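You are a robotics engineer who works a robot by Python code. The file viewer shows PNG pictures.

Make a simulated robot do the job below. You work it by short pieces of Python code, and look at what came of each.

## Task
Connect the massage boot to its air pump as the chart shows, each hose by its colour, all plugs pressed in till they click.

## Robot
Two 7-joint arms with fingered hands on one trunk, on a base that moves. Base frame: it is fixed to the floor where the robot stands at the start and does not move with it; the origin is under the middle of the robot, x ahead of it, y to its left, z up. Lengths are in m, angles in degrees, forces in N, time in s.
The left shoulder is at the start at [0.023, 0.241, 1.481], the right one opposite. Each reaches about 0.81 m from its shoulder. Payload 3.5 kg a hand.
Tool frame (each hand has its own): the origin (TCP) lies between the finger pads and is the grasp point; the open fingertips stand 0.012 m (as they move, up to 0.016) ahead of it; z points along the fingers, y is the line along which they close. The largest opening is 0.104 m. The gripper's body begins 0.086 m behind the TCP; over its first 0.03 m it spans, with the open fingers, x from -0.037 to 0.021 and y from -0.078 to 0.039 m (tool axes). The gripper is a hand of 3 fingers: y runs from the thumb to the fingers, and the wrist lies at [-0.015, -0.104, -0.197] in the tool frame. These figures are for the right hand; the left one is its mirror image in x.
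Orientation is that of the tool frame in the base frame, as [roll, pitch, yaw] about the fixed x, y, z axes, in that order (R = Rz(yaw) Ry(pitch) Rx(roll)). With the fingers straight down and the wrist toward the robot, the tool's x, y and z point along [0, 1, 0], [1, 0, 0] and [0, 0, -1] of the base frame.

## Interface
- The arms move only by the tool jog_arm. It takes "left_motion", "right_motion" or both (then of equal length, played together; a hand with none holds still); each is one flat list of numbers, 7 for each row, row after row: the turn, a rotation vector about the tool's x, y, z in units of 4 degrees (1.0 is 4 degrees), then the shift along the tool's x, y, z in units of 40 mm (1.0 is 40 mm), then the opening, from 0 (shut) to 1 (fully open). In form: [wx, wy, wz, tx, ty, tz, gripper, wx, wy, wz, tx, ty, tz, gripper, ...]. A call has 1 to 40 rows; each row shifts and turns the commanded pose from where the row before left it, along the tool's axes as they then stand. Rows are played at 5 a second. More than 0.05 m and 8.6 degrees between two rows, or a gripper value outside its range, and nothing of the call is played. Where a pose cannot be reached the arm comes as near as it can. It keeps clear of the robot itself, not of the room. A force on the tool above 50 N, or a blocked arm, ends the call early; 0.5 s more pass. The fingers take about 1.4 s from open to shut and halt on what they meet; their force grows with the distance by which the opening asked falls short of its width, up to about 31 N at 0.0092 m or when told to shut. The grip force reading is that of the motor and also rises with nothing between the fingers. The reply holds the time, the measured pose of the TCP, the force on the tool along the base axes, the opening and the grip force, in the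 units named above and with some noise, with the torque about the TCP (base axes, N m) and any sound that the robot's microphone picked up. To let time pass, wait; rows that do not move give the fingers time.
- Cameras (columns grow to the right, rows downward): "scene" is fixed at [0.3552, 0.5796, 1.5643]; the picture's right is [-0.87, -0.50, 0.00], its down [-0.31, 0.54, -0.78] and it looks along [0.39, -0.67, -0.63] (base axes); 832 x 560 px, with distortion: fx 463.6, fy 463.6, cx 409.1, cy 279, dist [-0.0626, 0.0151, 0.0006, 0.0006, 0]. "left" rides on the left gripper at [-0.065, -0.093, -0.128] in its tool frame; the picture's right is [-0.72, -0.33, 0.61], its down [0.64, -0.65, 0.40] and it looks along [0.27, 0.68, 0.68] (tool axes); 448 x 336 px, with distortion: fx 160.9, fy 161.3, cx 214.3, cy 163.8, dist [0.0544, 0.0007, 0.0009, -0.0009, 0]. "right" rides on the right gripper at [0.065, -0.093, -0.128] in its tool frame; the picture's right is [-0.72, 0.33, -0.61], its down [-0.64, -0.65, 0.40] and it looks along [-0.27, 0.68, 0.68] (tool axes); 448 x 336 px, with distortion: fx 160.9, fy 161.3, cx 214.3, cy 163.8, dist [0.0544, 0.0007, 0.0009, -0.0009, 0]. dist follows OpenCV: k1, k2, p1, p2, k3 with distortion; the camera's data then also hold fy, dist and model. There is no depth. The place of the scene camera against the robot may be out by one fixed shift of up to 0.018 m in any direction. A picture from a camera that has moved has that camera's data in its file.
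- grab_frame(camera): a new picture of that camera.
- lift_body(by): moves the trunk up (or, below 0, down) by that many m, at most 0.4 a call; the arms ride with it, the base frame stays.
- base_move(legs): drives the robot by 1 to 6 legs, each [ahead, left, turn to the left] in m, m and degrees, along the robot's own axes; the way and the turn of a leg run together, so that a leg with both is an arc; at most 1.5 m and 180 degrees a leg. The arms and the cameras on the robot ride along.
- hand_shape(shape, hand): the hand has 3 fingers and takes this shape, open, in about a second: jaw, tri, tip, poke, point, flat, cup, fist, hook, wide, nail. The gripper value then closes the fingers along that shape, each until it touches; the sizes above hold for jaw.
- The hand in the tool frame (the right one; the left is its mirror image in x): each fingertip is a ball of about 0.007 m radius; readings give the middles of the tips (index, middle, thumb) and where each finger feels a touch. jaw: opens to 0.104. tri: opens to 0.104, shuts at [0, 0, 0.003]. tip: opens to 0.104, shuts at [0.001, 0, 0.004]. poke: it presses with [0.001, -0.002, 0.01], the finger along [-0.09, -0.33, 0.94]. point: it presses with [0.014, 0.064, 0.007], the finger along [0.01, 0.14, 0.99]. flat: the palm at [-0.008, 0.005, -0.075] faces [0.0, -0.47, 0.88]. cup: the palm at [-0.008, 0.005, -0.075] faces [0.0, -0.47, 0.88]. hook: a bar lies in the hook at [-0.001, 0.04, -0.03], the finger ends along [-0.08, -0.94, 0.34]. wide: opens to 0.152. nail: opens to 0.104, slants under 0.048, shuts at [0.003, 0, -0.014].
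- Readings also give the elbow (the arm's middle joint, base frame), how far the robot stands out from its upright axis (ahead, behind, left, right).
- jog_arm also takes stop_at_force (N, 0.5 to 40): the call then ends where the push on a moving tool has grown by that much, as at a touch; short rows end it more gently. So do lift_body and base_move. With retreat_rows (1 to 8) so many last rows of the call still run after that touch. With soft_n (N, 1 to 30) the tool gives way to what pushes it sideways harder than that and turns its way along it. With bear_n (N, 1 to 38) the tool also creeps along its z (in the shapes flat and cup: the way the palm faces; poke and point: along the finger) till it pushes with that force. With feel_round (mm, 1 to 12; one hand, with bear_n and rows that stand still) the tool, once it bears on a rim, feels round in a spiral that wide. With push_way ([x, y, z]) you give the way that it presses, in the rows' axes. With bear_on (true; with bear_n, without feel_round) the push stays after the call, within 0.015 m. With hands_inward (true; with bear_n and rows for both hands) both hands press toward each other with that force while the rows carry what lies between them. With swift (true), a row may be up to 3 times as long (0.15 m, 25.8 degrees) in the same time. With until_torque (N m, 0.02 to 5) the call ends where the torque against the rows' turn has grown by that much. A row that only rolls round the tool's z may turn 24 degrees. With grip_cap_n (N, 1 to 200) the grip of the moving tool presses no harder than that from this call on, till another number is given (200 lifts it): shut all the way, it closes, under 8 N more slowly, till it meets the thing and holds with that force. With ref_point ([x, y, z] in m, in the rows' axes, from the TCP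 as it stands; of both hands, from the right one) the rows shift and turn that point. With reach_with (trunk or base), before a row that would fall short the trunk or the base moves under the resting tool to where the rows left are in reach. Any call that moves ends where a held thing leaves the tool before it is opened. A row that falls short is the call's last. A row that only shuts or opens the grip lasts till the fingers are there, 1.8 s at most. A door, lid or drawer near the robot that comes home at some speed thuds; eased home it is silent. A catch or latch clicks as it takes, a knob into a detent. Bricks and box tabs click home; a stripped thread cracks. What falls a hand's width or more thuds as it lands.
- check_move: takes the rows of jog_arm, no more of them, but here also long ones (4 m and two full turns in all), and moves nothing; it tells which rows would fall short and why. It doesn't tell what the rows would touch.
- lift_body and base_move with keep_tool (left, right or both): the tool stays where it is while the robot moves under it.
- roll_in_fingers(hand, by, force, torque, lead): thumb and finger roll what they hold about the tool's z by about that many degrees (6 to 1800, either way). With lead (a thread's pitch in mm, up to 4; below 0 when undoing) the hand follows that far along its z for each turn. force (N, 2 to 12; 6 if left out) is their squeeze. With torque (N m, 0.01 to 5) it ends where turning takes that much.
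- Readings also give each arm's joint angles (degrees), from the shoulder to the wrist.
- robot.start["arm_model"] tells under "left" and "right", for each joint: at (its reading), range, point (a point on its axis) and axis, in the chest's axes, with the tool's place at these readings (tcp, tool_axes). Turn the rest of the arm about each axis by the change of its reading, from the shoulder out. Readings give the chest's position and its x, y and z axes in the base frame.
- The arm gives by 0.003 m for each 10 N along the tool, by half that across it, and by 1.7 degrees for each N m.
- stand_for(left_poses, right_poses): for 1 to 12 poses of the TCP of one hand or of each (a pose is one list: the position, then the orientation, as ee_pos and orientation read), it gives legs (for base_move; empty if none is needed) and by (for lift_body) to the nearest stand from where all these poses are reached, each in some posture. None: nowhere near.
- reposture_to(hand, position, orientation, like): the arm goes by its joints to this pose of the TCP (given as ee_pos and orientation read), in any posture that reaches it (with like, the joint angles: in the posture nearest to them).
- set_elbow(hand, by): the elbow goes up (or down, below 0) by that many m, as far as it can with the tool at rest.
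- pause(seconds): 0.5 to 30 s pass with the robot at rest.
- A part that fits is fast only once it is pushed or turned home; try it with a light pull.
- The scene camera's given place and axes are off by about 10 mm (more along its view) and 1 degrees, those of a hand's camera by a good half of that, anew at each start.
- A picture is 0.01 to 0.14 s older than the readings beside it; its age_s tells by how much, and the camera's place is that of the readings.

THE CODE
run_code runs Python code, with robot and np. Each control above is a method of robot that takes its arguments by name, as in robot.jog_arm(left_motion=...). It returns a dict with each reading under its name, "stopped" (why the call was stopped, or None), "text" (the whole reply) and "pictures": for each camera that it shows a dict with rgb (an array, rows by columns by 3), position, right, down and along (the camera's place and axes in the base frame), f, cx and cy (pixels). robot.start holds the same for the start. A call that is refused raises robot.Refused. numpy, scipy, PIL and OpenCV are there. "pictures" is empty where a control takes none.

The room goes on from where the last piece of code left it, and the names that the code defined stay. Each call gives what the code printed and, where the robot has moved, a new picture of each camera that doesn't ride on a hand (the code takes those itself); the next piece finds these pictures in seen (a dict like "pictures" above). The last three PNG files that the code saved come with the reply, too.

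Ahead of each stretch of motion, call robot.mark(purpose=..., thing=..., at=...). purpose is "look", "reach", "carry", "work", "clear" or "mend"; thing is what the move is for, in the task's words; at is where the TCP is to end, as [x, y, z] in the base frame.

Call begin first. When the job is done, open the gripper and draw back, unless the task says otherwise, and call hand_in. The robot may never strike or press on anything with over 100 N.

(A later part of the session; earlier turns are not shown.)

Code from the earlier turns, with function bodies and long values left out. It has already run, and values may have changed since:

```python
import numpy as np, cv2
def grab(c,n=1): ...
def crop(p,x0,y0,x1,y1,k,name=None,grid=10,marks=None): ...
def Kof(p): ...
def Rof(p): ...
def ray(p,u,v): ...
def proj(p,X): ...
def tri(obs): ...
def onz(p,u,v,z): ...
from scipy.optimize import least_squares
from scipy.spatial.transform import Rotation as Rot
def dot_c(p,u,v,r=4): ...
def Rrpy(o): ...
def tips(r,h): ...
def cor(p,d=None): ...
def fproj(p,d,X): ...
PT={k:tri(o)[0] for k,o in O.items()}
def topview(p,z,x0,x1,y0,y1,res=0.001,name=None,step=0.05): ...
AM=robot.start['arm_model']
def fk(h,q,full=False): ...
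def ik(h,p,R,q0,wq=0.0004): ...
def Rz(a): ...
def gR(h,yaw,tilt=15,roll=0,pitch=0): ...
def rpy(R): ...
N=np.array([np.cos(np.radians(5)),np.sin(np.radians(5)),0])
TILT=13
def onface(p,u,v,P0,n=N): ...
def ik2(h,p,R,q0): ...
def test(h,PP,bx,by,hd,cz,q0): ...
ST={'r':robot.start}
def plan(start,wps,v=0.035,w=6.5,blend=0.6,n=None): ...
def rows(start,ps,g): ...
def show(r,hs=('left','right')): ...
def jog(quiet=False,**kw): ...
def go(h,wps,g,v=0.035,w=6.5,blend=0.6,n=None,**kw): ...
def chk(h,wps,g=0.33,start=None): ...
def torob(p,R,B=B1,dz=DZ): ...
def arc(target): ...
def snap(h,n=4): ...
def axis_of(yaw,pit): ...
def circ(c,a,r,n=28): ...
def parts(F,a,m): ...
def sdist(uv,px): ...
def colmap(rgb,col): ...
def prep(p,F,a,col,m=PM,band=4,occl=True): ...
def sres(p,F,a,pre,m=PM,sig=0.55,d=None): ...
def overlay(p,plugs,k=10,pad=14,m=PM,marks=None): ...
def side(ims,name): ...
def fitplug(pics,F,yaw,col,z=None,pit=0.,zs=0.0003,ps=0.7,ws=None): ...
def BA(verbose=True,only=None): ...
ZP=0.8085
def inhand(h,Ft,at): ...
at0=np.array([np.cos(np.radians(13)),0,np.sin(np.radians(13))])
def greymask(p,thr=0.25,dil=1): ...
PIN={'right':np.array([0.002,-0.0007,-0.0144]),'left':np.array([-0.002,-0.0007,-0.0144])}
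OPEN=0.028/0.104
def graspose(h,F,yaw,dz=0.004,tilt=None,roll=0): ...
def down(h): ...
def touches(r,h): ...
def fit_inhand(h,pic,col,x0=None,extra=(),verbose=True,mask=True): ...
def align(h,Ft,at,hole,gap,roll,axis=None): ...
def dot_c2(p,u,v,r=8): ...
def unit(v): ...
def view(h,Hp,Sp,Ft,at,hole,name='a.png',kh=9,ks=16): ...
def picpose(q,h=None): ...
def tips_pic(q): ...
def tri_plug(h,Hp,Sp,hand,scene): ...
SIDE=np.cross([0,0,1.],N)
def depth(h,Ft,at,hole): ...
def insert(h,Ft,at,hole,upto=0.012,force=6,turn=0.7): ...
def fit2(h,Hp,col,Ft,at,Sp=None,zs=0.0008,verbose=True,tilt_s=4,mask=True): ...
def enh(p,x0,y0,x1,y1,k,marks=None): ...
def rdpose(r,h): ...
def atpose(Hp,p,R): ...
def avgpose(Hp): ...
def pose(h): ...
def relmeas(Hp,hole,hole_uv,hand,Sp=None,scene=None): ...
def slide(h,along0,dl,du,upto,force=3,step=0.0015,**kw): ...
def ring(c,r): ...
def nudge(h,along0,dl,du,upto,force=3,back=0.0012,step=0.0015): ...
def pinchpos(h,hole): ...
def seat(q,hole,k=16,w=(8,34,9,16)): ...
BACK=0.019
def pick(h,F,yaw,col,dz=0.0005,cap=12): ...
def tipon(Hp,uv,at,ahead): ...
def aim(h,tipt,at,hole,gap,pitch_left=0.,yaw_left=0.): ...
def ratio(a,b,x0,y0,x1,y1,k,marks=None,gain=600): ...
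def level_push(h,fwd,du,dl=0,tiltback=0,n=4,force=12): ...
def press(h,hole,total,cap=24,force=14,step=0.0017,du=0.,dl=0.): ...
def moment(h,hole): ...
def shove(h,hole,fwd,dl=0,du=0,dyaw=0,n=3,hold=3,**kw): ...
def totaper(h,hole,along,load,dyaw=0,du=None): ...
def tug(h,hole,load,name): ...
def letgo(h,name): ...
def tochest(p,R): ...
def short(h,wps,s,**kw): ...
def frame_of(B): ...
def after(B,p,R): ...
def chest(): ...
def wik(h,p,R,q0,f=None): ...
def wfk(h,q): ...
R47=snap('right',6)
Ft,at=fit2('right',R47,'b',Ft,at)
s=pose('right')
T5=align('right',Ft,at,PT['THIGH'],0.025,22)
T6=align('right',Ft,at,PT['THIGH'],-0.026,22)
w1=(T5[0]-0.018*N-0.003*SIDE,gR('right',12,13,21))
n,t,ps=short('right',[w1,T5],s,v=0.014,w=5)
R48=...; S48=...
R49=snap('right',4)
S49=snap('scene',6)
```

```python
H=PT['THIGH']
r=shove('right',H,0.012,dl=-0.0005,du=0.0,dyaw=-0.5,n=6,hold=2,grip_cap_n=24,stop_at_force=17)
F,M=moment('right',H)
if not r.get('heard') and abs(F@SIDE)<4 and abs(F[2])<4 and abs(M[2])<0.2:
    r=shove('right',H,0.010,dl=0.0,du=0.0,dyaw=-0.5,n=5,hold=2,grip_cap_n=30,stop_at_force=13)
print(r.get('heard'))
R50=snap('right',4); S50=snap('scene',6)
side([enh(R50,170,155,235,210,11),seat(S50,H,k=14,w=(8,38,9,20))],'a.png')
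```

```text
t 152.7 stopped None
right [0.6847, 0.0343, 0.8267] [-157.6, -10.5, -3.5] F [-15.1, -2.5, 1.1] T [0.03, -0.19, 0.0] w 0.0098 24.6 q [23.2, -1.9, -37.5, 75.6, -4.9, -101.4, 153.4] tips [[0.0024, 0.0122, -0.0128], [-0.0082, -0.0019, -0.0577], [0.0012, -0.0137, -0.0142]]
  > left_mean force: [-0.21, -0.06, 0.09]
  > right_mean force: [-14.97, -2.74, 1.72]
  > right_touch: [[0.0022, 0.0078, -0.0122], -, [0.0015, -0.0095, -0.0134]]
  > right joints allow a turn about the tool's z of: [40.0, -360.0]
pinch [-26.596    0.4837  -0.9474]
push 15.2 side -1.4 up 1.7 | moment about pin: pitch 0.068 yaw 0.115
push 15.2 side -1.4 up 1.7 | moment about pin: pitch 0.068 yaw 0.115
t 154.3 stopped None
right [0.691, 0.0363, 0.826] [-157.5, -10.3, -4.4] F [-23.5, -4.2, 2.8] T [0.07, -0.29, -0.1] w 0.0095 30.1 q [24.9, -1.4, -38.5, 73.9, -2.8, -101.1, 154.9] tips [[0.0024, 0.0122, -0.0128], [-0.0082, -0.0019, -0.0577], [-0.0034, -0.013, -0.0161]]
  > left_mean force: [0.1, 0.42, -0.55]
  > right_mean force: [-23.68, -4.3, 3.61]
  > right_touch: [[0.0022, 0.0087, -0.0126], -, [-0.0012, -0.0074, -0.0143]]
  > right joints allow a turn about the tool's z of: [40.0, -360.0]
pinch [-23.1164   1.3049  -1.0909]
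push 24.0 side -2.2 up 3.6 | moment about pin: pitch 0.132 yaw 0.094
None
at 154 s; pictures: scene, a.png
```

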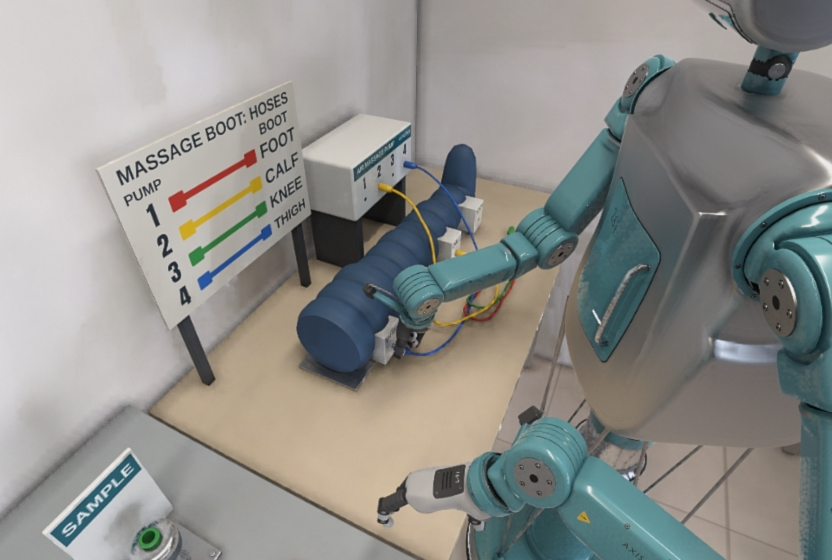

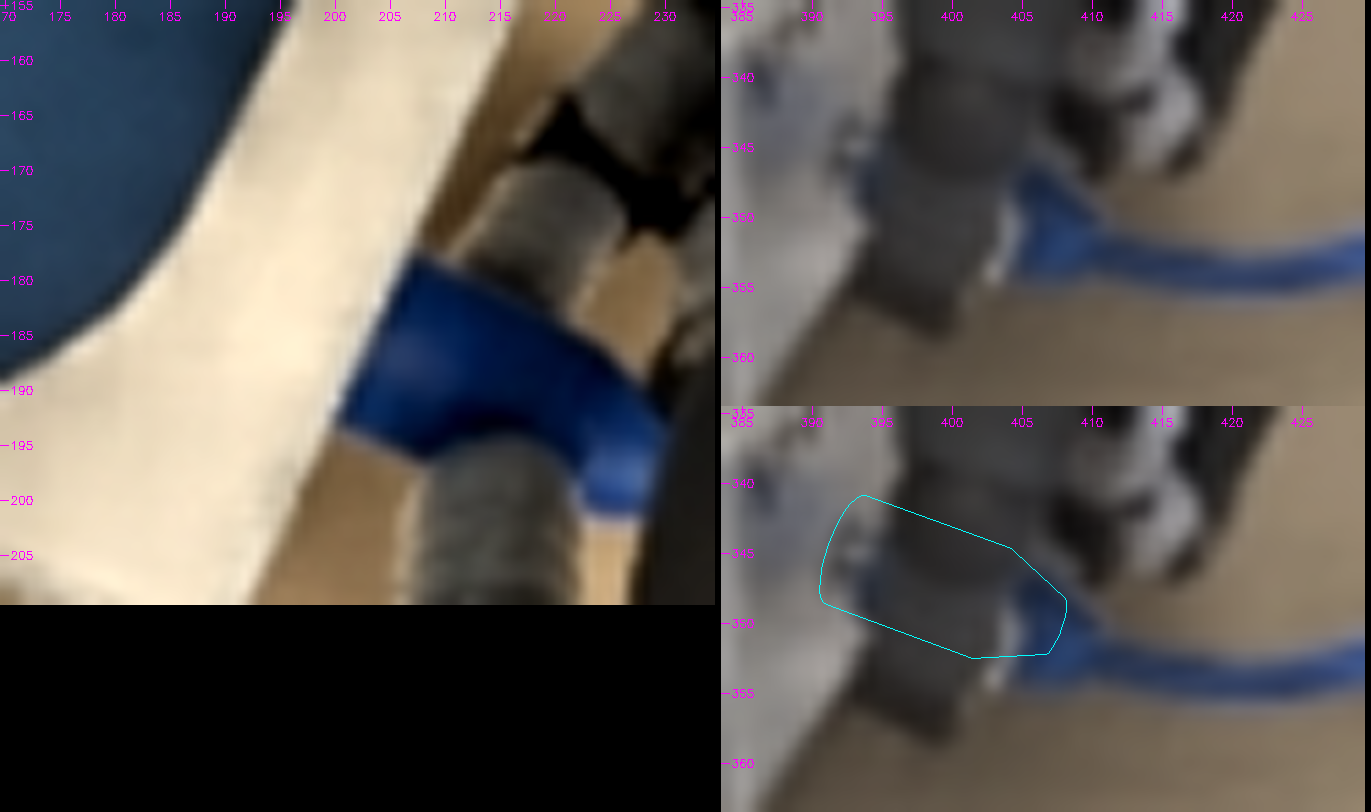

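```python
r=shove('right',H,0.002,dl=-0.0012,du=0.0018,dyaw=0,n=3,hold=3)
print(r.get('heard'))
R50=snap('right',4); S50=snap('scene',6)
side([enh(R50,180,155,245,210,11),seat(S50,H,k=14,w=(8,38,9,20))],'a.png')
```

```text
t 155.6 stopped None
right [0.6929, 0.0347, 0.8263] [-157.5, -10.2, -4.4] F [-25.2, -3.0, 2.2] T [0.06, -0.26, -0.11] w 0.0093 30.3 q [25.1, -1.3, -38.3, 73.8, -2.7, -101.2, 154.7] tips [[0.0024, 0.0122, -0.0128], [-0.0082, -0.0019, -0.0577], [-0.0042, -0.0122, -0.0156]]
  > left_mean force: [-0.09, -0.26, 0.08]
  > right_mean force: [-25.04, -3.17, 1.97]
  > right_touch: [[0.0016, 0.0096, -0.0119], -, [-0.0026, -0.008, -0.0137]]
  > right joints allow a turn about the tool's z of: [40.0, -360.0]
pinch [-22.0668  -0.2139  -0.7065]
push 25.2 side -1.0 up 2.0 | moment about pin: pitch 0.119 yaw 0.028
None
at 156 s; pictures: scene, a.png
```

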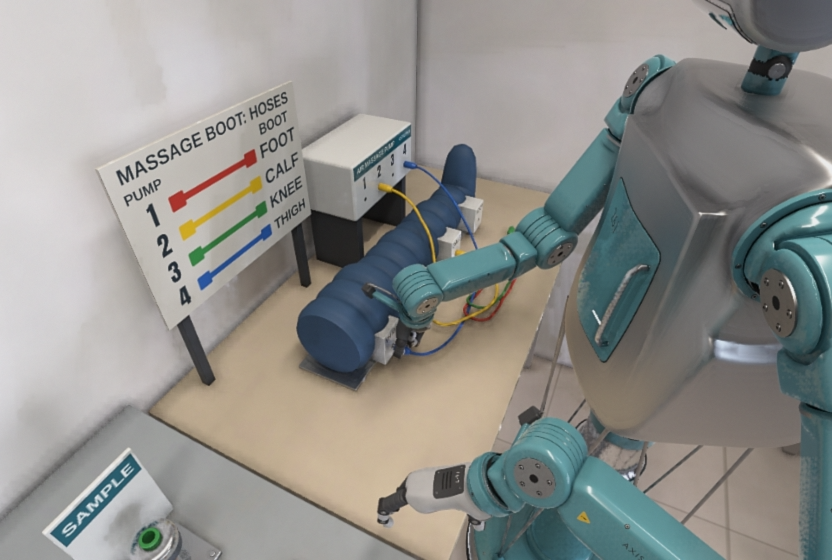

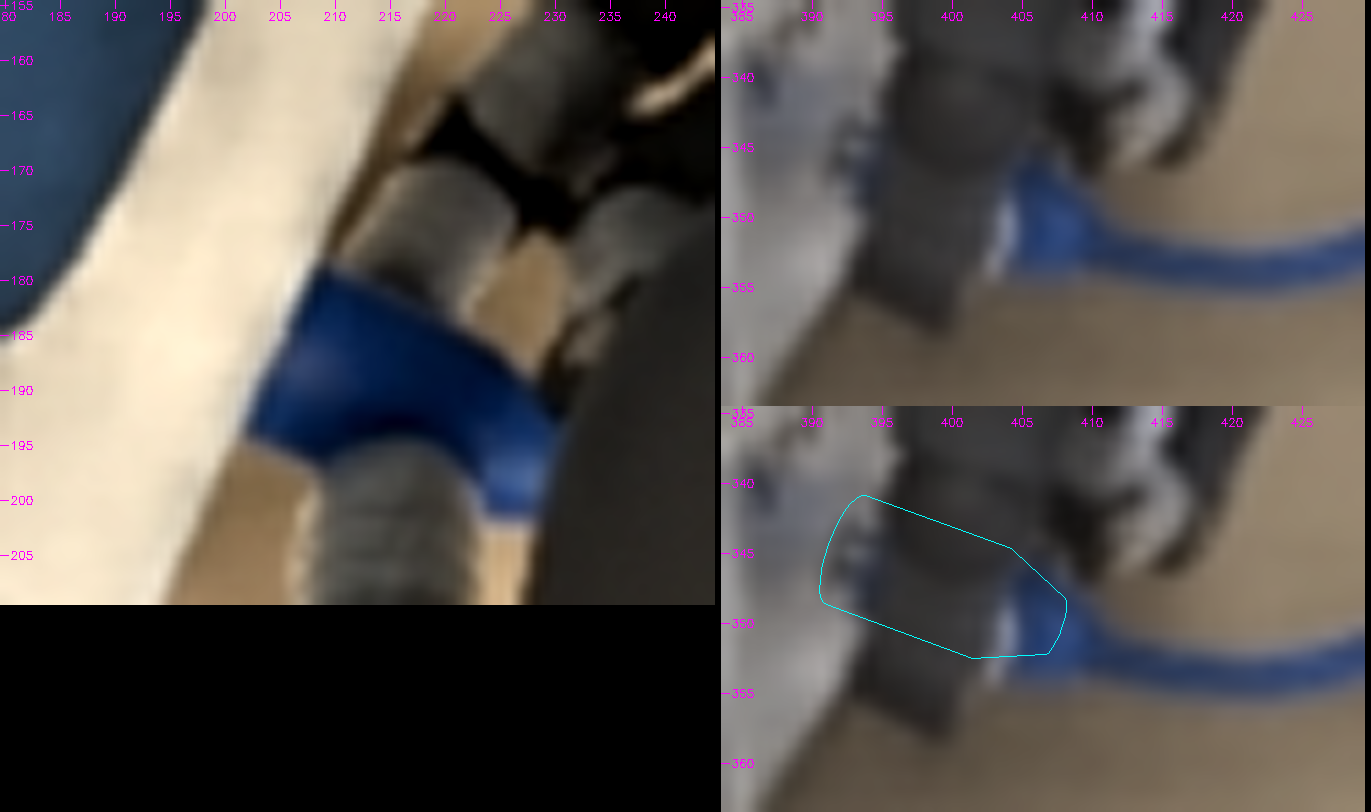

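```python
r=shove('right',H,0.0015,dl=-0.0004,du=0.0024,dyaw=0,n=3,hold=3)
print(r.get('heard'))
R50=snap('right',4); S50=snap('scene',6)
side([enh(R50,180,155,245,210,11),seat(S50,H,k=14,w=(8,38,9,20))],'a.png')
```

```text
t 156.9 stopped None
right [0.6936, 0.0342, 0.8287] [-157.4, -10.1, -4.4] F [-23.7, -2.0, -0.8] T [0.07, -0.24, -0.19] w 0.0093 30.3 q [25.2, -1.3, -38.1, 73.9, -2.6, -101.5, 154.5] tips [[0.0024, 0.0122, -0.0128], [-0.0082, -0.0019, -0.0577], [-0.0042, -0.0122, -0.0156]]
  > left_mean force: [-0.08, -0.06, 0.01]
  > right_mean force: [-24.61, -2.45, -1.38]
  > right_touch: [[0.0018, 0.0099, -0.0126], -, [-0.0024, -0.0079, -0.0146]]
  > right joints allow a turn about the tool's z of: [40.0, -360.0]
pinch [-21.6495  -0.2642   0.7695]
push 24.7 side -0.3 up -1.4 | moment about pin: pitch 0.021 yaw -0.070
None
at 157 s; pictures: scene, a.png
```

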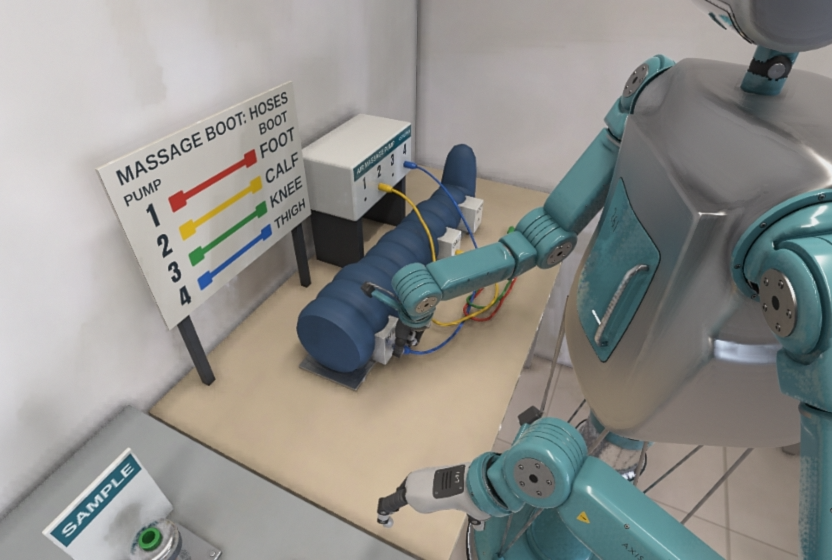

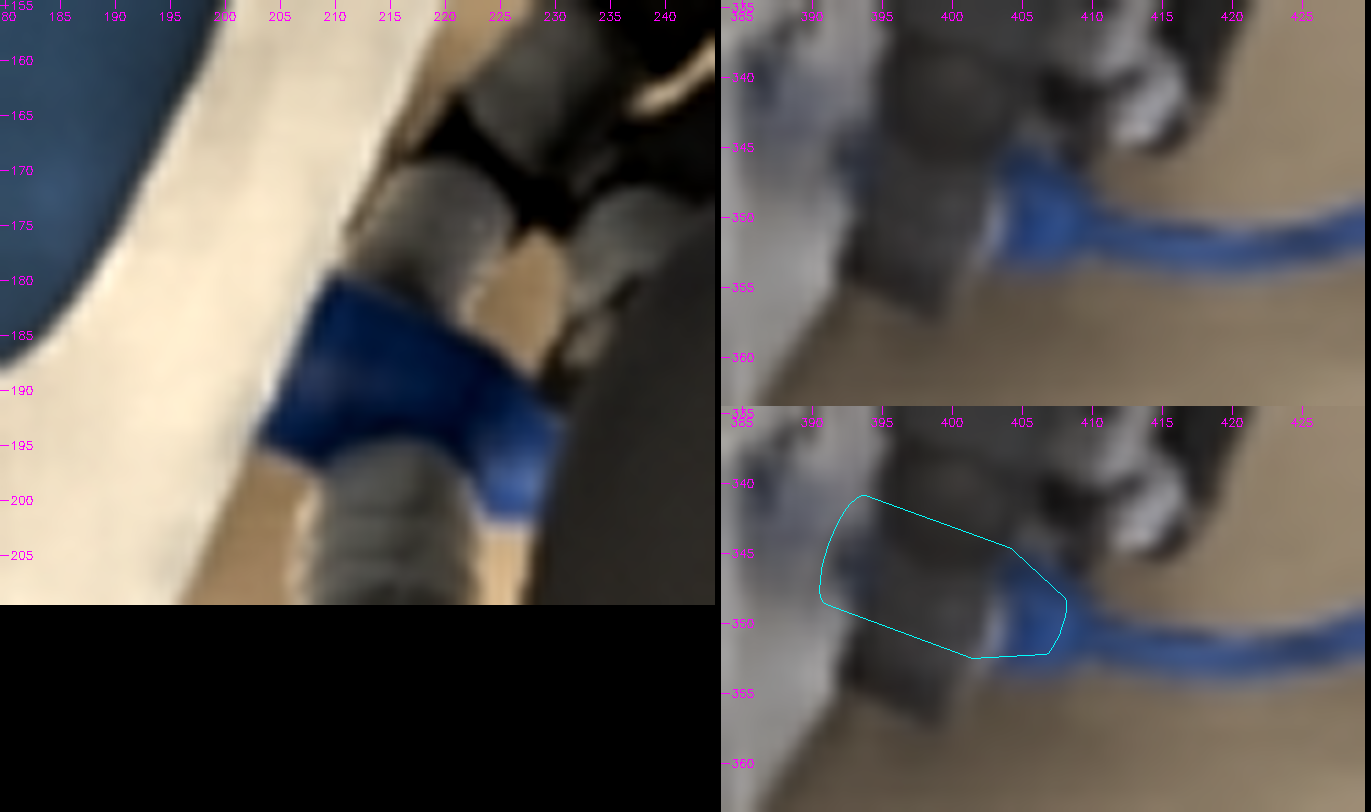

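```python
r=shove('right',H,0.006,dl=0.0,du=-0.0005,dyaw=-1.0,n=4,hold=2,stop_at_force=10)
print(r.get('heard'))
R50=snap('right',4); S50=snap('scene',6)
side([enh(R50,180,155,245,210,11),seat(S50,H,k=14,w=(8,38,9,20))],'a.png')
```

```text
t 158.3 stopped None
right [0.6984, 0.0354, 0.8304] [-157.7, -10.1, -5.4] F [-26.6, -1.6, 1.7] T [0.0, -0.25, -0.19] w 0.0093 30.3 q [26.2, -1.8, -37.5, 72.3, -2.6, -101.3, 154.6] tips [[0.0024, 0.0122, -0.0128], [-0.0082, -0.0019, -0.0577], [-0.0042, -0.0122, -0.0156]]
  > left_mean force: [0.09, 0.34, -0.4]
  > right_mean force: [-27.24, -2.12, 2.0]
  > right_touch: [[0.0027, 0.009, -0.0124], -, [-0.0029, -0.0072, -0.014]]
  > right joints allow a turn about the tool's z of: [40.0, -360.0]
  > heard: snap
pinch [-15.973    0.4827   2.3102]
push 27.3 side 0.3 up 2.0 | moment about pin: pitch 0.069 yaw -0.051
snap
at 158 s; pictures: scene, a.png
```

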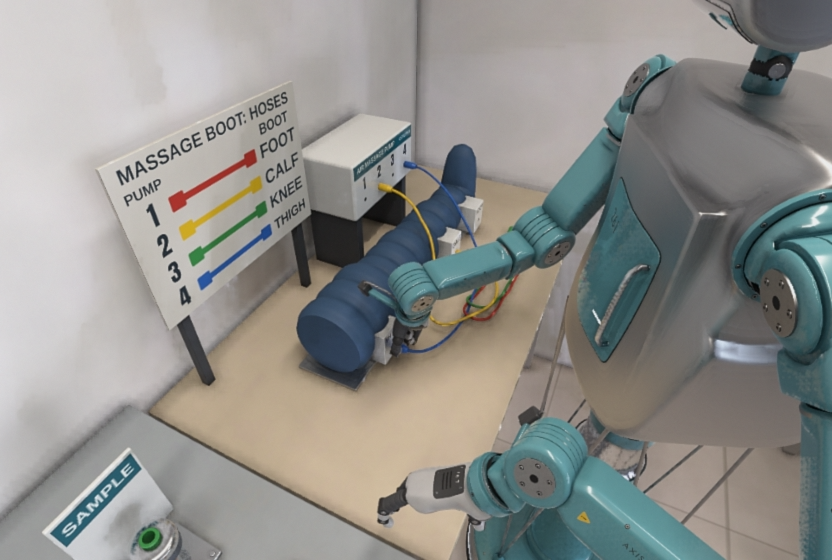

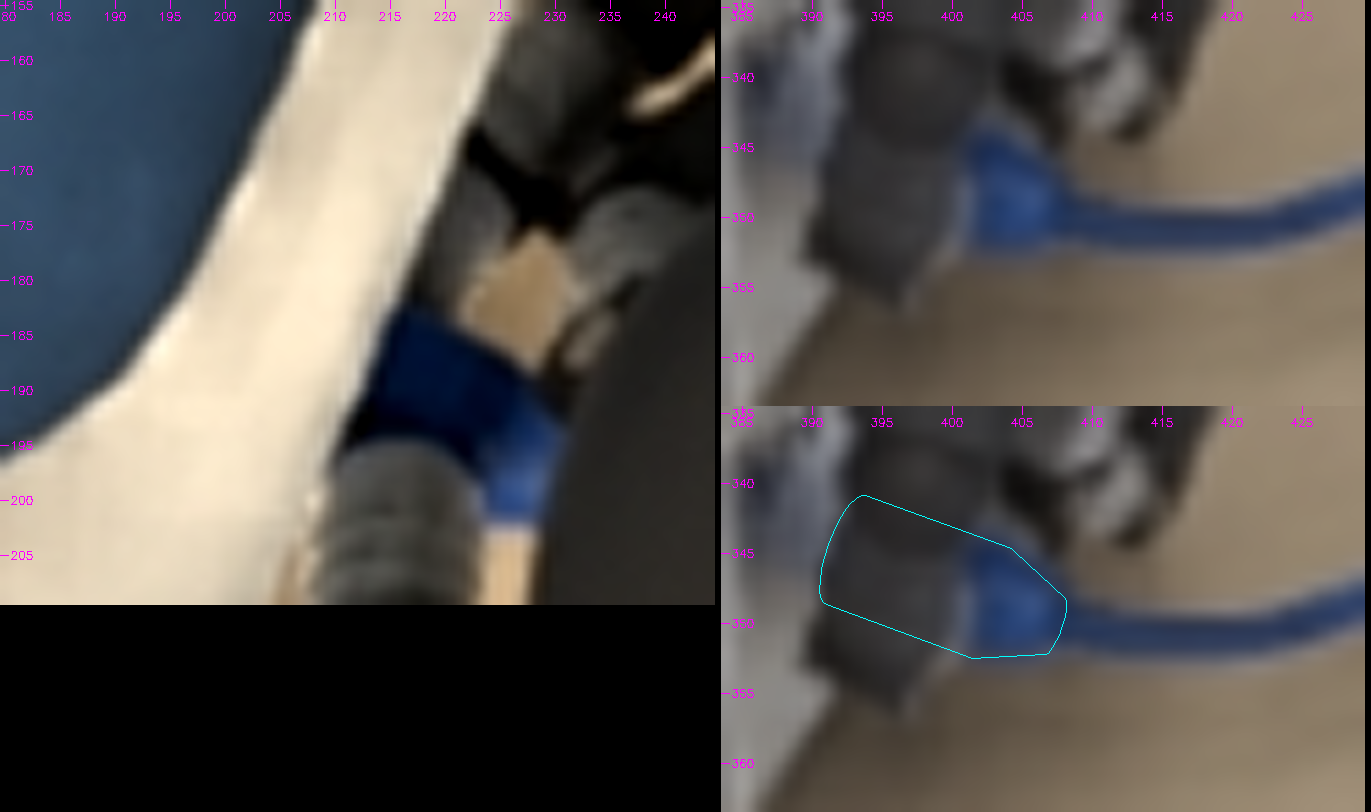

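```python
tug('right',H,27.3,'blue plug in the boot socket THIGH')
S51=snap('scene',8); L51=snap('left',4)
crop(S51,400,170,580,370,6,name='a.png',grid=20)
print(ST['r']['text'])
```

```text
pull 3.9 N pinch [-18.8703   0.2629   3.3438] width 0.0084 None None
clock: 159.4
left_ee_pos: [0.4582, 0.3331, 0.9297]
left_orientation: [179.9, 0.0, 113.7]
left_contact_force: [-0.5, -0.1, 0.4]
left_mean force: [-0.22, 0.11, 0.05]
left_ft_torque: [0.01, 0.01, 0.0]
left_grip_width: 0.1036
left_grasp_force: 0.1
left_shape: jaw
left_fingertips: [[-0.0057, 0.0586, 0.003], [0.0113, 0.0587, 0.0037], [-0.0004, -0.0589, 0.0027]]
left_joint angles: [-13.3, 41.3, -13.2, 132.6, 12.4, -70.4, 37.5]
left_elbow: [0.0807, 0.3457, 1.1004]
right_ee_pos: [0.6951, 0.0347, 0.83]
right_orientation: [-157.3, -10.9, -5.3]
right_contact_force: [3.7, 1.9, 0.5]
right_mean force: [2.9, 1.61, -1.86]
right_ft_torque: [-0.03, 0.07, 0.11]
right_grip_width: 0.0084
right_grasp_force: 30.2
right_shape: nail
right_fingertips: [[0.0024, 0.0122, -0.0128], [-0.0082, -0.0019, -0.0577], [-0.0016, -0.0128, -0.0166]]
right_touch: [[0.0024, 0.0082, -0.012], -, [-0.0001, -0.0083, -0.0131]]
right_joint angles: [24.7, -1.6, -37.8, 74.8, -3.8, -101.7, 155.1]
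right_elbow: [0.5, -0.1793, 1.0571]
right joints allow a turn about the tool's z of: [40.0, -360.0]
trunk travel left (down, up): [-0.424, 0.33]
robot x, y, heading: [0.2581, -0.0488, 23.8]
stands out: [0.505, 0.24, 0.51, 0.303]
chest position: [0.2724, -0.0447, 1.331]
chest axes: [[0.9141, 0.4023, -0.05], [-0.4028, 0.9153, -0.0001], [0.0458, 0.0202, 0.9987]]
at 159 s; pictures: scene, a.png
```

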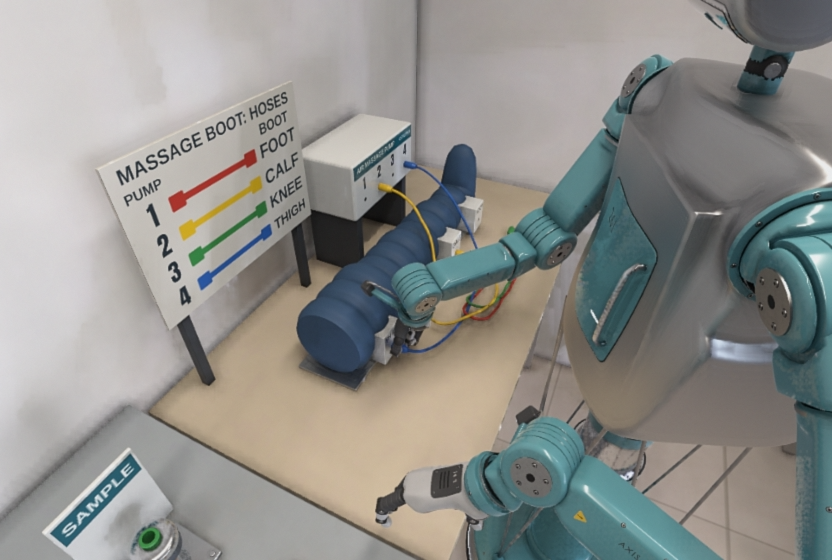

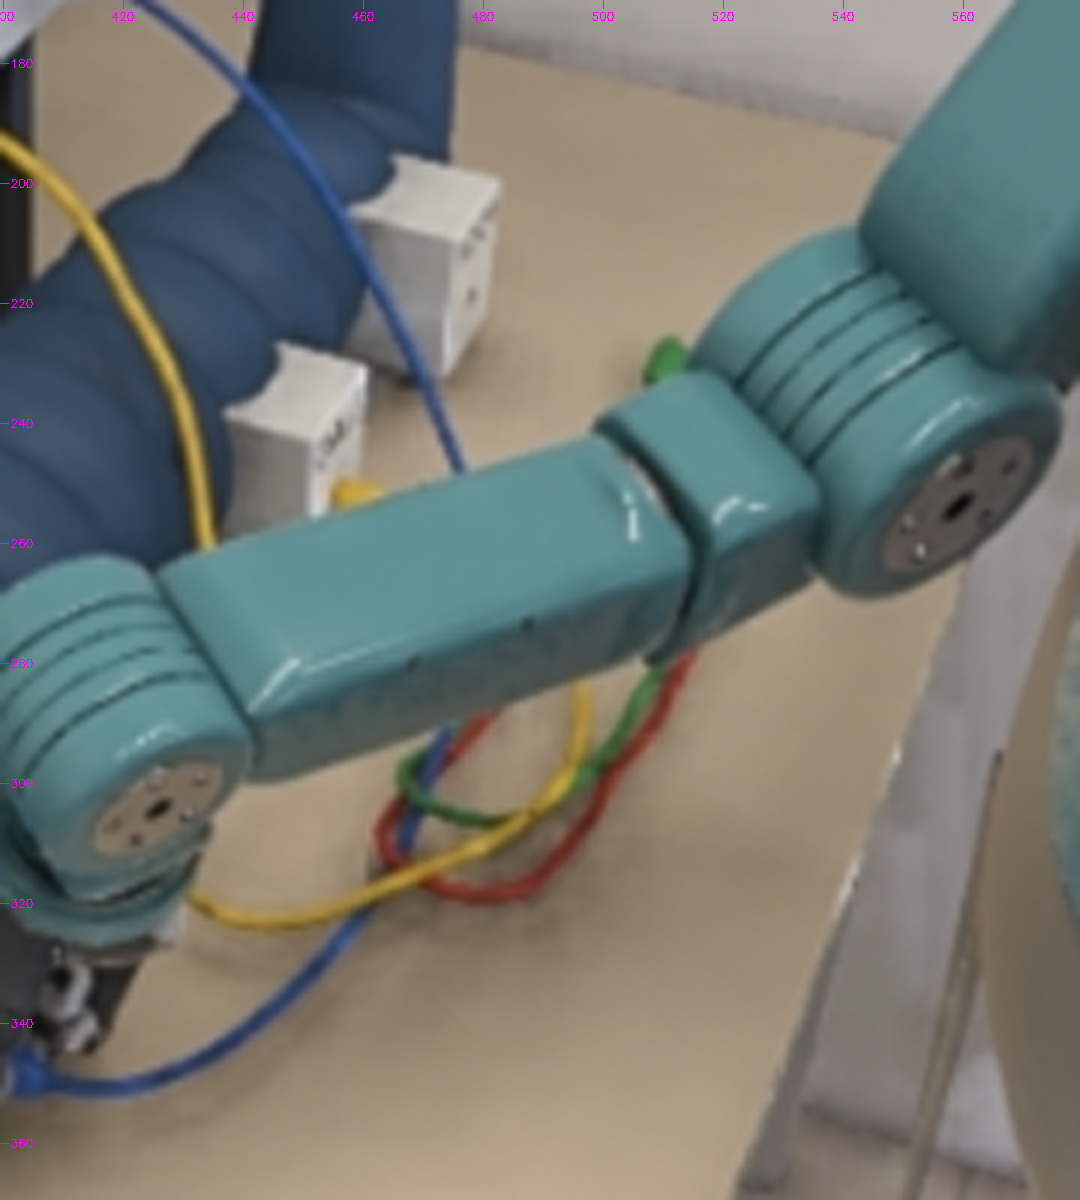

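```python
print(PIN, OPEN, TILT, BACK)
atL=np.array([-at0[0],0,at0[2]]); FtL=np.array([-0.0227,-0.001,-0.0102])
PP={'g2':graspose('left',[0.60,-0.58,ZP],-90,dz=0.001),'g1':graspose('left',[0.68,-0.60,ZP],-90,dz=0.001),'r2':graspose('left',[0.59,-0.53,ZP],-90,dz=0.001),'r1':graspose('left',[0.655,-0.53,ZP],-90,dz=0.001)}
for k in ('KNEE','FOOT','P3','P1'):
    PP[k+'a']=align('left',FtL,atL,PT[k],0.05,20); PP[k]=align('left',FtL,atL,PT[k],-0.025,20)
for B in [(0.29,-0.46,-15),(0.29,-0.46,-25),(0.295,-0.50,-12),(0.295,-0.50,-22)]:
    test('left',PP,B[0]+0.014,B[1],B[2],1.33,[-10,35,-30,100,0,-60,100])
```

```text
{'right': array([ 0.002 , -0.0007, -0.0144]), 'left': array([-0.002 , -0.0007, -0.0144])} 0.2692307692307693 13 0.019
left 0.304 -0.46 -15 1.33
   g2 [ 16.  10. -76.  89. -20. -74. 101.] 0.0 elbow [ 0.4793 -0.2299  1.0419] reach 0.453
   g1 [ 31.   8. -81.  77.  -7. -67. 103.] 0.0 elbow [ 0.542  -0.2597  1.0719] reach 0.490
   r2 [ -2.  13. -57.  98. -30. -66.  85.] 0.0 elbow [ 0.4    -0.191   1.0303] reach 0.423
   r1 [  6.  13. -54.  93. -21. -63.  82.] 0.0 elbow [ 0.4417 -0.2005  1.034 ] reach 0.443
   KNEEa [-25.  26.  -1. 116.   3. -89. 128.] 0.0 elbow [ 0.3342 -0.0837  1.0714] reach 0.356
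   KNEE [-10.  29.  -4. 104.   7. -90. 126.] 0.0 elbow [ 0.4041 -0.0867  1.0652] reach 0.403
   FOOTa [  25.   -1.  -57.   76.    5. -105.  169.] 0.0 elbow [ 0.5137 -0.2976  1.0632] reach 0.493
   FOOT [ 39.   1. -65.  61.  20. -95. 169.] 0.0 elbow [ 0.5736 -0.3048  1.1035] reach 0.529
   P3a [  33.  -11.    5.   88.  -35. -112.  102.] 0.0 elbow [ 0.5484 -0.3342  1.0954] reach 0.458
   P3 [  49.   12.  -24.   63.    6. -107.  126.] 0.0 elbow [ 0.6327 -0.2471  1.1553] reach 0.524
   P1a [  30.   41.  -25.   99.   29. -112.  135.] 0.0 elbow [ 0.5686 -0.0846  1.1394] reach 0.420
   P1 [  38.   26.  -12.   76.    9. -107.  114.] 0.0 elbow [ 0.6041 -0.1596  1.1334] reach 0.492
left 0.304 -0.46 -25 1.33
   g2 [  3.  12. -60.  95. -29. -73.  96.] 0.0 elbow [ 0.4659 -0.2289  1.0307] reach 0.435
   g1 [ 15.  12. -59.  85. -19. -68.  94.] 0.0 elbow [ 0.5213 -0.2552  1.0432] reach 0.466
   r2 [ -7.  17. -53. 103. -32. -69.  92.] 0.0 elbow [ 0.4329 -0.1832  1.0347] reach 0.406
   r1 [ -0.  19. -49.  99. -24. -66.  88.] 0.0 elbow [ 0.4721 -0.19    1.0371] reach 0.421
   KNEEa [-38.  21.  11. 121.   3. -85. 130.] 0.0 elbow [ 0.337  -0.0849  1.0916] reach 0.338
   KNEE [-25.  28.  10. 110.   9. -87. 129.] 0.0 elbow [ 0.408  -0.0816  1.0789] reach 0.381
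   FOOTa [  17.    4.  -46.   86.   -0. -108.  169.] 0.0 elbow [ 0.5201 -0.2941  1.0461] reach 0.464
   FOOT [  29.    9.  -51.   75.   13. -102.  169.] 0.0 elbow [ 0.5821 -0.2952  1.0756] reach 0.497
   P3a [  43.   45.  -48.  100.   43. -112.  162.] 0.0 elbow [ 0.6614 -0.1434  1.1755] reach 0.418
   P3 [  41.   29.  -26.   79.   19. -112.  136.] 0.0 elbow [ 0.6599 -0.2097  1.1446] reach 0.484
   P1a [  11.   51.   -8.  109.   34. -112.  140.] 0.0 elbow [ 0.5801 -0.0678  1.1457] reach 0.384
   P1 [  25.   37.   -2.   89.   16. -111.  119.] 0.0 elbow [ 0.6147 -0.1392  1.1227] reach 0.455
left 0.309 -0.5 -12 1.33
   g2 [  3.  12. -62.  95. -27. -67.  87.] 0.0 elbow [ 0.4161 -0.2391  1.0308] reach 0.434
   g1 [ 21.  11. -70.  83. -13. -64.  92.] 0.0 elbow [ 0.5002 -0.2627  1.0526] reach 0.473
   r2 [ -5.  18. -56. 103. -28. -63.  83.] 0.0 elbow [ 0.3853 -0.1973  1.0357] reach 0.407
   r1 [  4.  18. -53.  97. -19. -61.  79.] 0.0 elbow [ 0.4284 -0.2074  1.0375] reach 0.428
   KNEEa [-25.  30.   1. 114.   7. -86. 125.] 0.0 elbow [ 0.3273 -0.1042  1.081 ] reach 0.365
   KNEE [-10.  33.  -3. 101.  11. -86. 123.] 0.0 elbow [ 0.3978 -0.1073  1.0745] reach 0.414
   FOOTa [  24.    5.  -60.   83.    8. -105.  169.] 0.0 elbow [ 0.5129 -0.2977  1.0599] reach 0.474
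   FOOT [ 39.   6. -68.  68.  23. -96. 169.] 0.0 elbow [ 0.573  -0.3042  1.1004] reach 0.512
   P3a [  32.   -9.    5.   89.  -32. -112.   99.] 0.0 elbow [ 0.5478 -0.3482  1.0915] reach 0.454
   P3 [  48.   12.  -22.   64.    4. -106.  121.] 0.0 elbow [ 0.6234 -0.2678  1.1515] reach 0.522
   P1a [  27.   37.  -16.   97.   22. -112.  124.] 0.0 elbow [ 0.5484 -0.1262  1.1237] reach 0.427
   P1 [  40.   27.  -13.   73.   10. -104.  111.] 0.0 elbow [ 0.5971 -0.1793  1.1402] reach 0.500
left 0.309 -0.5 -22 1.33
   g2 [ -4.  14. -54. 100. -31. -69.  90.] 0.0 elbow [ 0.4322 -0.2349  1.0315] reach 0.417
   g1 [  7.  13. -51.  91. -21. -65.  85.] 0.0 elbow [ 0.4838 -0.264   1.035 ] reach 0.449
   r2 [-10.  22. -52. 107. -32. -66.  90.] 0.0 elbow [ 0.4191 -0.1879  1.0428] reach 0.391
   r1 [ -3.  23. -48. 103. -22. -64.  87.] 0.0 elbow [ 0.4593 -0.1956  1.0434] reach 0.408
   KNEEa [-39.  24.  14. 118.   7. -82. 126.] 0.0 elbow [ 0.3295 -0.1083  1.0998] reach 0.348
   KNEE [-25.  32.  11. 107.  13. -84. 125.] 0.0 elbow [ 0.4014 -0.1029  1.088 ] reach 0.391
   FOOTa [  15.   10.  -49.   92.    3. -109.  169.] 0.0 elbow [ 0.5191 -0.2945  1.0447] reach 0.446
   FOOT [  24.   11.  -47.   80.    9. -103.  164.] 0.0 elbow [ 0.5634 -0.303   1.065 ] reach 0.480
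   P3a [  39.   45.  -42.  101.   40. -112.  156.] 0.0 elbow [ 0.6403 -0.1579  1.1681] reach 0.414
   P3 [  39.   27.  -19.   80.   12. -112.  128.] 0.0 elbow [ 0.6432 -0.2392  1.1329] reach 0.482
   P1a [  10.   47.   -2.  107.   29. -112.  130.] 0.0 elbow [ 0.5581 -0.1041  1.1312] reach 0.391
   P1 [  25.   39.   -3.   86.   18. -108.  116.] 0.0 elbow [ 0.606  -0.1566  1.1301] reach 0.463
at 159 s; pictures: none, as the robot has not moved
```

```python
B2=(0.295,-0.50,-18.0)
x,y,hd=ST['r']['robot x, y, heading']
def rob(p,R): return Rz(hd)@np.array(p,float)+[x,y,0],Rz(hd)@R
s=pose('right'); p,R=s; qn=np.array(ST['r']['right_joint angles'])
def ikin(h,p,R,q0,j2=3):
    lo,hi=np.array(AM[h]['range']).T
    def f(q):
        pp,RR=fk(h,q); return np.r_[(pp-p)*100,Rot.from_matrix(RR@R.T).as_rotvec()*20,(q-q0)*0.0001,(q[1]-j2)*0.004]
    s=least_squares(f,np.clip(q0,lo+4,hi-4),bounds=(lo+3,hi-3)); return s.x,np.linalg.norm(s.fun[:6])
for tp,yw,tl,rl in [((0.27,-0.17,0.90),45,0,0),((0.27,-0.17,0.90),45,0,15),((0.25,-0.19,0.90),30,0,15),((0.25,-0.19,0.90),70,0,15),((0.22,-0.2,0.88),60,0,15),((0.22,-0.2,0.88),20,-10,15)]:
    T=rob(tp,gR('right',yw,tl,rl)); q,e=wik('right',*T,[-20,5,-10,120,0,-70,100],ikin)
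    pp,RR,P=wfk('right',q); cam=pp+RR@[0.065,-0.093,-0.128]
    W=lambda X:after(B2,X,np.eye(3))[0]
    print(tp,yw,tl,rl,np.round(q),round(e,2),'at B2: tcp',W(pp),'wrist',W(P[5]),'elbow',W(P[3]),'cam',W(cam))
    print('    ',short('right',[(p+[0,0,0.04]-0.02*N,R),(np.array([0.62,-0.02,0.92]),gR('right',20,10,20)),T],s,v=0.04,w=7)[:2])
for k in ('g2','g1','r2'):
    pp,RR=PP[k]; print(k,'wrist',pp+RR@[0.015,-0.104,-0.197],'cam',pp+RR@[-0.065,-0.093,-0.128])
```

```text
(0.27, -0.17, 0.9) 45 0 0 [-18.   3. -33. 127. -45. -95.  67.] 0.0 at B2: tcp [ 0.4992 -0.7451  0.9001] wrist [ 0.4384 -0.6589  1.0973] elbow [ 0.1702 -0.7148  1.0397] cam [ 0.5149 -0.6327  1.0281]
     (0, 'every row is in reach')
(0.27, -0.17, 0.9) 45 0 15 [ -13.    3.  -24.  129.  -25. -104.   60.] 0.0 at B2: tcp [ 0.4992 -0.7451  0.9001] wrist [ 0.4632 -0.7076  1.1176] elbow [ 0.1973 -0.7279  1.0325] cam [ 0.5314 -0.665   1.0478]
     (0, 'every row is in reach')
(0.25, -0.19, 0.9) 30 0 15 [ -16.    3.  -22.  132.  -27. -107.   72.] 0.0 at B2: tcp [ 0.474  -0.7579  0.9001] wrist [ 0.4489 -0.7124  1.1176] elbow [ 0.1813 -0.7234  1.0361] cam [ 0.5258 -0.6889  1.0478]
     (0, 'every row is in reach')
(0.25, -0.19, 0.9) 70 0 15 [-21.   3. -15. 135. -15. -92.  31.] 0.0 at B2: tcp [ 0.474  -0.7579  0.9001] wrist [ 0.4255 -0.7392  1.1176] elbow [ 0.1562 -0.7191  1.0437] cam [ 0.4694 -0.6718  1.0478]
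     (0, 'every row is in reach')
(0.22, -0.2, 0.88) 60 0 15 [-29.   3. -14. 135. -20. -87.  41.] 0.0 at B2: tcp [ 0.4424 -0.7582  0.8801] wrist [ 0.3979 -0.7313  1.0976] elbow [ 0.1216 -0.7079  1.059 ] cam [ 0.4528 -0.6725  1.0278]
     (0, 'every row is in reach')
(0.22, -0.2, 0.88) 20 -10 15 [ -17.   -3.  -19.  126.  -35. -112.   71.] 0.0 at B2: tcp [ 0.4424 -0.7582  0.8801] wrist [ 0.4601 -0.7077  1.0972] elbow [ 0.1868 -0.6926  1.0383] cam [ 0.5265 -0.6951  1.015 ]
     (0, 'every row is in reach')
g2 wrist [ 0.4967 -0.5034  0.9836] cam [ 0.5077 -0.5968  0.9344]
g1 wrist [ 0.5767 -0.5234  0.9836] cam [ 0.5877 -0.6168  0.9344]
r2 wrist [ 0.4867 -0.4534  0.9836] cam [ 0.4977 -0.5468  0.9344]
at 159 s; pictures: scene
```

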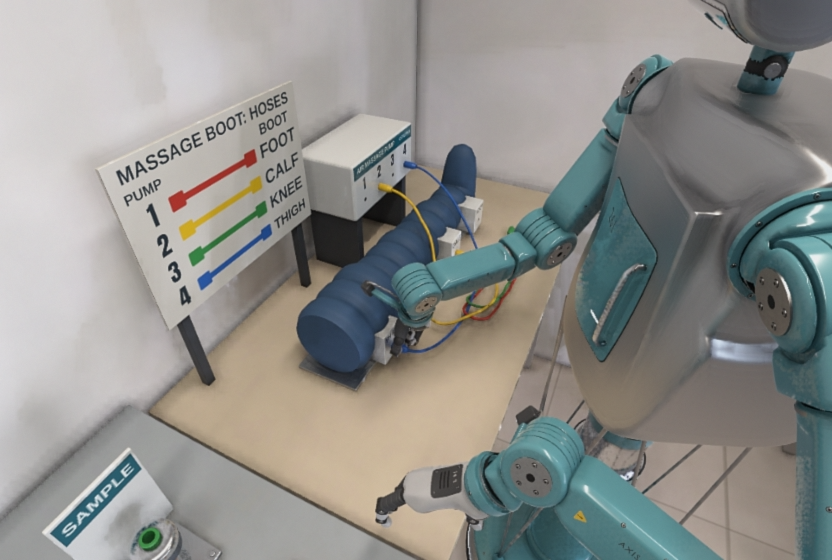

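```python
for tp,yw,tl,rl in [((0.19,-0.24,0.87),90,0,0),((0.17,-0.24,0.87),90,0,12),((0.17,-0.25,0.87),70,0,12),((0.20,-0.23,0.88),85,0,8),((0.15,-0.25,0.87),90,0,20)]:
    T=rob(tp,gR('right',yw,tl,rl)); q,e=wik('right',*T,[-30,5,-10,120,0,-70,30],ikin)
    pp,RR,P=wfk('right',q); cam=pp+RR@[0.065,-0.093,-0.128]
    print(tp,yw,tl,rl,np.round(q),round(e,2),'now',T[0],'at B2: tcp',W(pp),'wrist',W(P[5]),'elbow',W(P[3]),'cam',W(cam))
    print('    ',short('right',[(p+[0,0,0.04]-0.02*N,R),(np.array([0.62,-0.04,0.91]),gR('right',35,10,20)),T],s,v=0.04,w=7)[:2])
print(robot.check_move(right_motion=rows(s,[T],0.3)))
```

```text
(0.19, -0.24, 0.87) 90 0 0 [-50.   3.   1. 137.   2. -47.   2.] 0.0 now [ 0.5288 -0.1917  0.87  ] at B2: tcp [ 0.4015 -0.7869  0.8701] wrist [ 0.2976 -0.769   1.0673] elbow [ 0.0359 -0.6882  1.1253] cam [ 0.3331 -0.6964  0.9981]
     (0, 'every row is in reach')
(0.17, -0.24, 0.87) 90 0 12 [-45.   3.   2. 139.   3. -66.   1.] 0.0 now [ 0.5105 -0.1998  0.87  ] at B2: tcp [ 0.3825 -0.7807  0.8701] wrist [ 0.3197 -0.7762  1.0847] elbow [ 0.0531 -0.6939  1.1072] cam [ 0.3414 -0.699   1.0146]
     (0, 'every row is in reach')
(0.17, -0.25, 0.87) 70 0 12 [-45.   3.  -1. 139.  -9. -68.  25.] 0.0 now [ 0.5145 -0.2089  0.87  ] at B2: tcp [ 0.3794 -0.7903  0.8701] wrist [ 0.322  -0.7645  1.0847] elbow [ 0.0526 -0.6921  1.108 ] cam [ 0.3687 -0.6994  1.0146]
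     (0, 'every row is in reach')
(0.2, -0.23, 0.88) 85 0 8 [-42.   3.  -2. 139.  -4. -66.  10.] 0.0 now [ 0.5339 -0.1785  0.88  ] at B2: tcp [ 0.4141 -0.7805  0.8801] wrist [ 0.3384 -0.7647  1.0899] elbow [ 0.067  -0.6962  1.095 ] cam [ 0.3711 -0.6917  1.0198]
     (0, 'every row is in reach')
(0.15, -0.25, 0.87) 90 0 20 [-43.   3.   4. 140.   5. -77.  -0.] 0.0 now [ 0.4962 -0.217   0.87  ] at B2: tcp [ 0.3604 -0.7841  0.8701] wrist [ 0.3266 -0.7889  1.0911] elbow [ 0.0619 -0.6981  1.0988] cam [ 0.339  -0.7088  1.0222]
     (0, 'every row is in reach')
{'stopped': None, 'text': 'every row is in reach\nright fingertips at the last pose, as now bent (base frame): [[0.508, -0.209, 0.878], [0.515, -0.219, 0.925], [0.49, -0.223, 0.89]]', 'every row is in reach': '', 'right fingertips at the last pose, as now bent (base frame)': [[0.508, -0.209, 0.878], [0.515, -0.219, 0.925], [0.49, -0.223, 0.89]], 'pictures': {}}
at 159 s; pictures: scene
```

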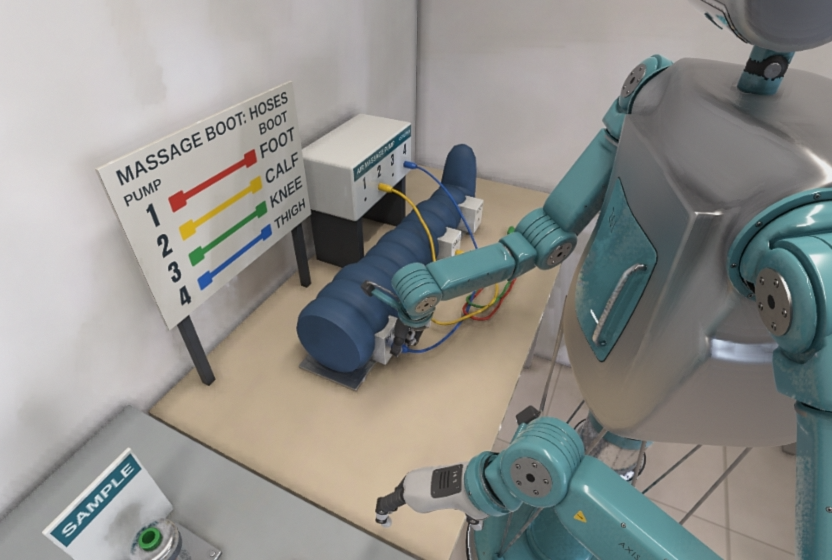

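```python
TR=rob((0.18,-0.235,0.87),gR('right',80,0,10))
gL=graspose('left',[0.605,-0.575,ZP],-90,dz=0.001)
TL=frame_of(B2)(gL[0]+[0,0,0.115],gL[1]); print(TL[0])
wR=[(p+[0,0,0.04]-0.018*N,R),(np.array([0.62,-0.04,0.91]),gR('right',35,10,20)),TR]
psR=plan(s,wR,v=0.04,w=7); sL=pose('left'); psL=plan(sL,[TL],n=len(psR))
t=robot.check_move(right_motion=rows(s,psR,OPEN),left_motion=rows(sL,psL,OPEN))['text']; print(len(psR),t[:200])
if 'every row' in t:
    letgo('right','blue plug in the boot socket THIGH')
    s=pose('right'); psR=plan(s,wR,v=0.04,w=7); sL=pose('left'); psL=plan(sL,[TL],n=len(psR))
    robot.mark(purpose='clear',thing='blue plug in the boot socket THIGH',at=[float(v) for v in TR[0]])
    r=jog(right_motion=rows(s,psR,OPEN),left_motion=rows(sL,psL,1.0))
    print(r['right_elbow'],r['left_elbow'],r['stands out'])
    S52=snap('scene',8); L52=snap('left',6)
    side([crop(S52,370,170,580,380,5,grid=20),seat(S52,PT['THIGH'],k=10,w=(8,38,9,20))],'a.png')
    crop(L52,0,0,448,336,3,name='b.png',grid=40)
```

```text
[0.5279 0.1156 0.91  ]
19 every row is in reach
left fingertips at the last pose, as now bent (base frame): [[0.575, 0.149, 0.91], [0.565, 0.162, 0.905], [0.484, 0.075, 0.909]]
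right fingertips at the last pose, as now bent (b
t 165.0 stopped None
left [0.5284, 0.115, 0.9119] [-180.0, 13.0, 132.0] F [-0.1, 0.5, -1.0] T [0.01, -0.02, 0.0] w 0.1036 0.0 q [-1.2, 12.0, -50.5, 122.5, -26.3, -86.3, 70.9] tips [[-0.0057, 0.0586, 0.003], [0.0113, 0.0587, 0.0037], [-0.0004, -0.0589, 0.0027]]
right [0.5174, -0.1914, 0.8693] [-170.4, 0.1, 103.8] F [-0.9, -1.0, -1.3] T [-0.01, 0.02, -0.02] w 0.029 0.1 q [12.6, 63.1, -82.4, 138.5, -10.8, -79.5, 98.2] tips [[0.0016, 0.0223, -0.014], [-0.0072, -0.0031, -0.0467], [0.0023, -0.0218, -0.014]]
  > left joints allow a turn about the tool's z of: [110.0, -10.0]
  > right joints allow a turn about the tool's z of: [40.0, -60.0]
[0.5186, -0.4794, 1.1686] [0.1717, 0.2163, 1.0275] [0.386, 0.24, 0.353, 0.559]
at 165 s; pictures: scene, a.png, b.png
```

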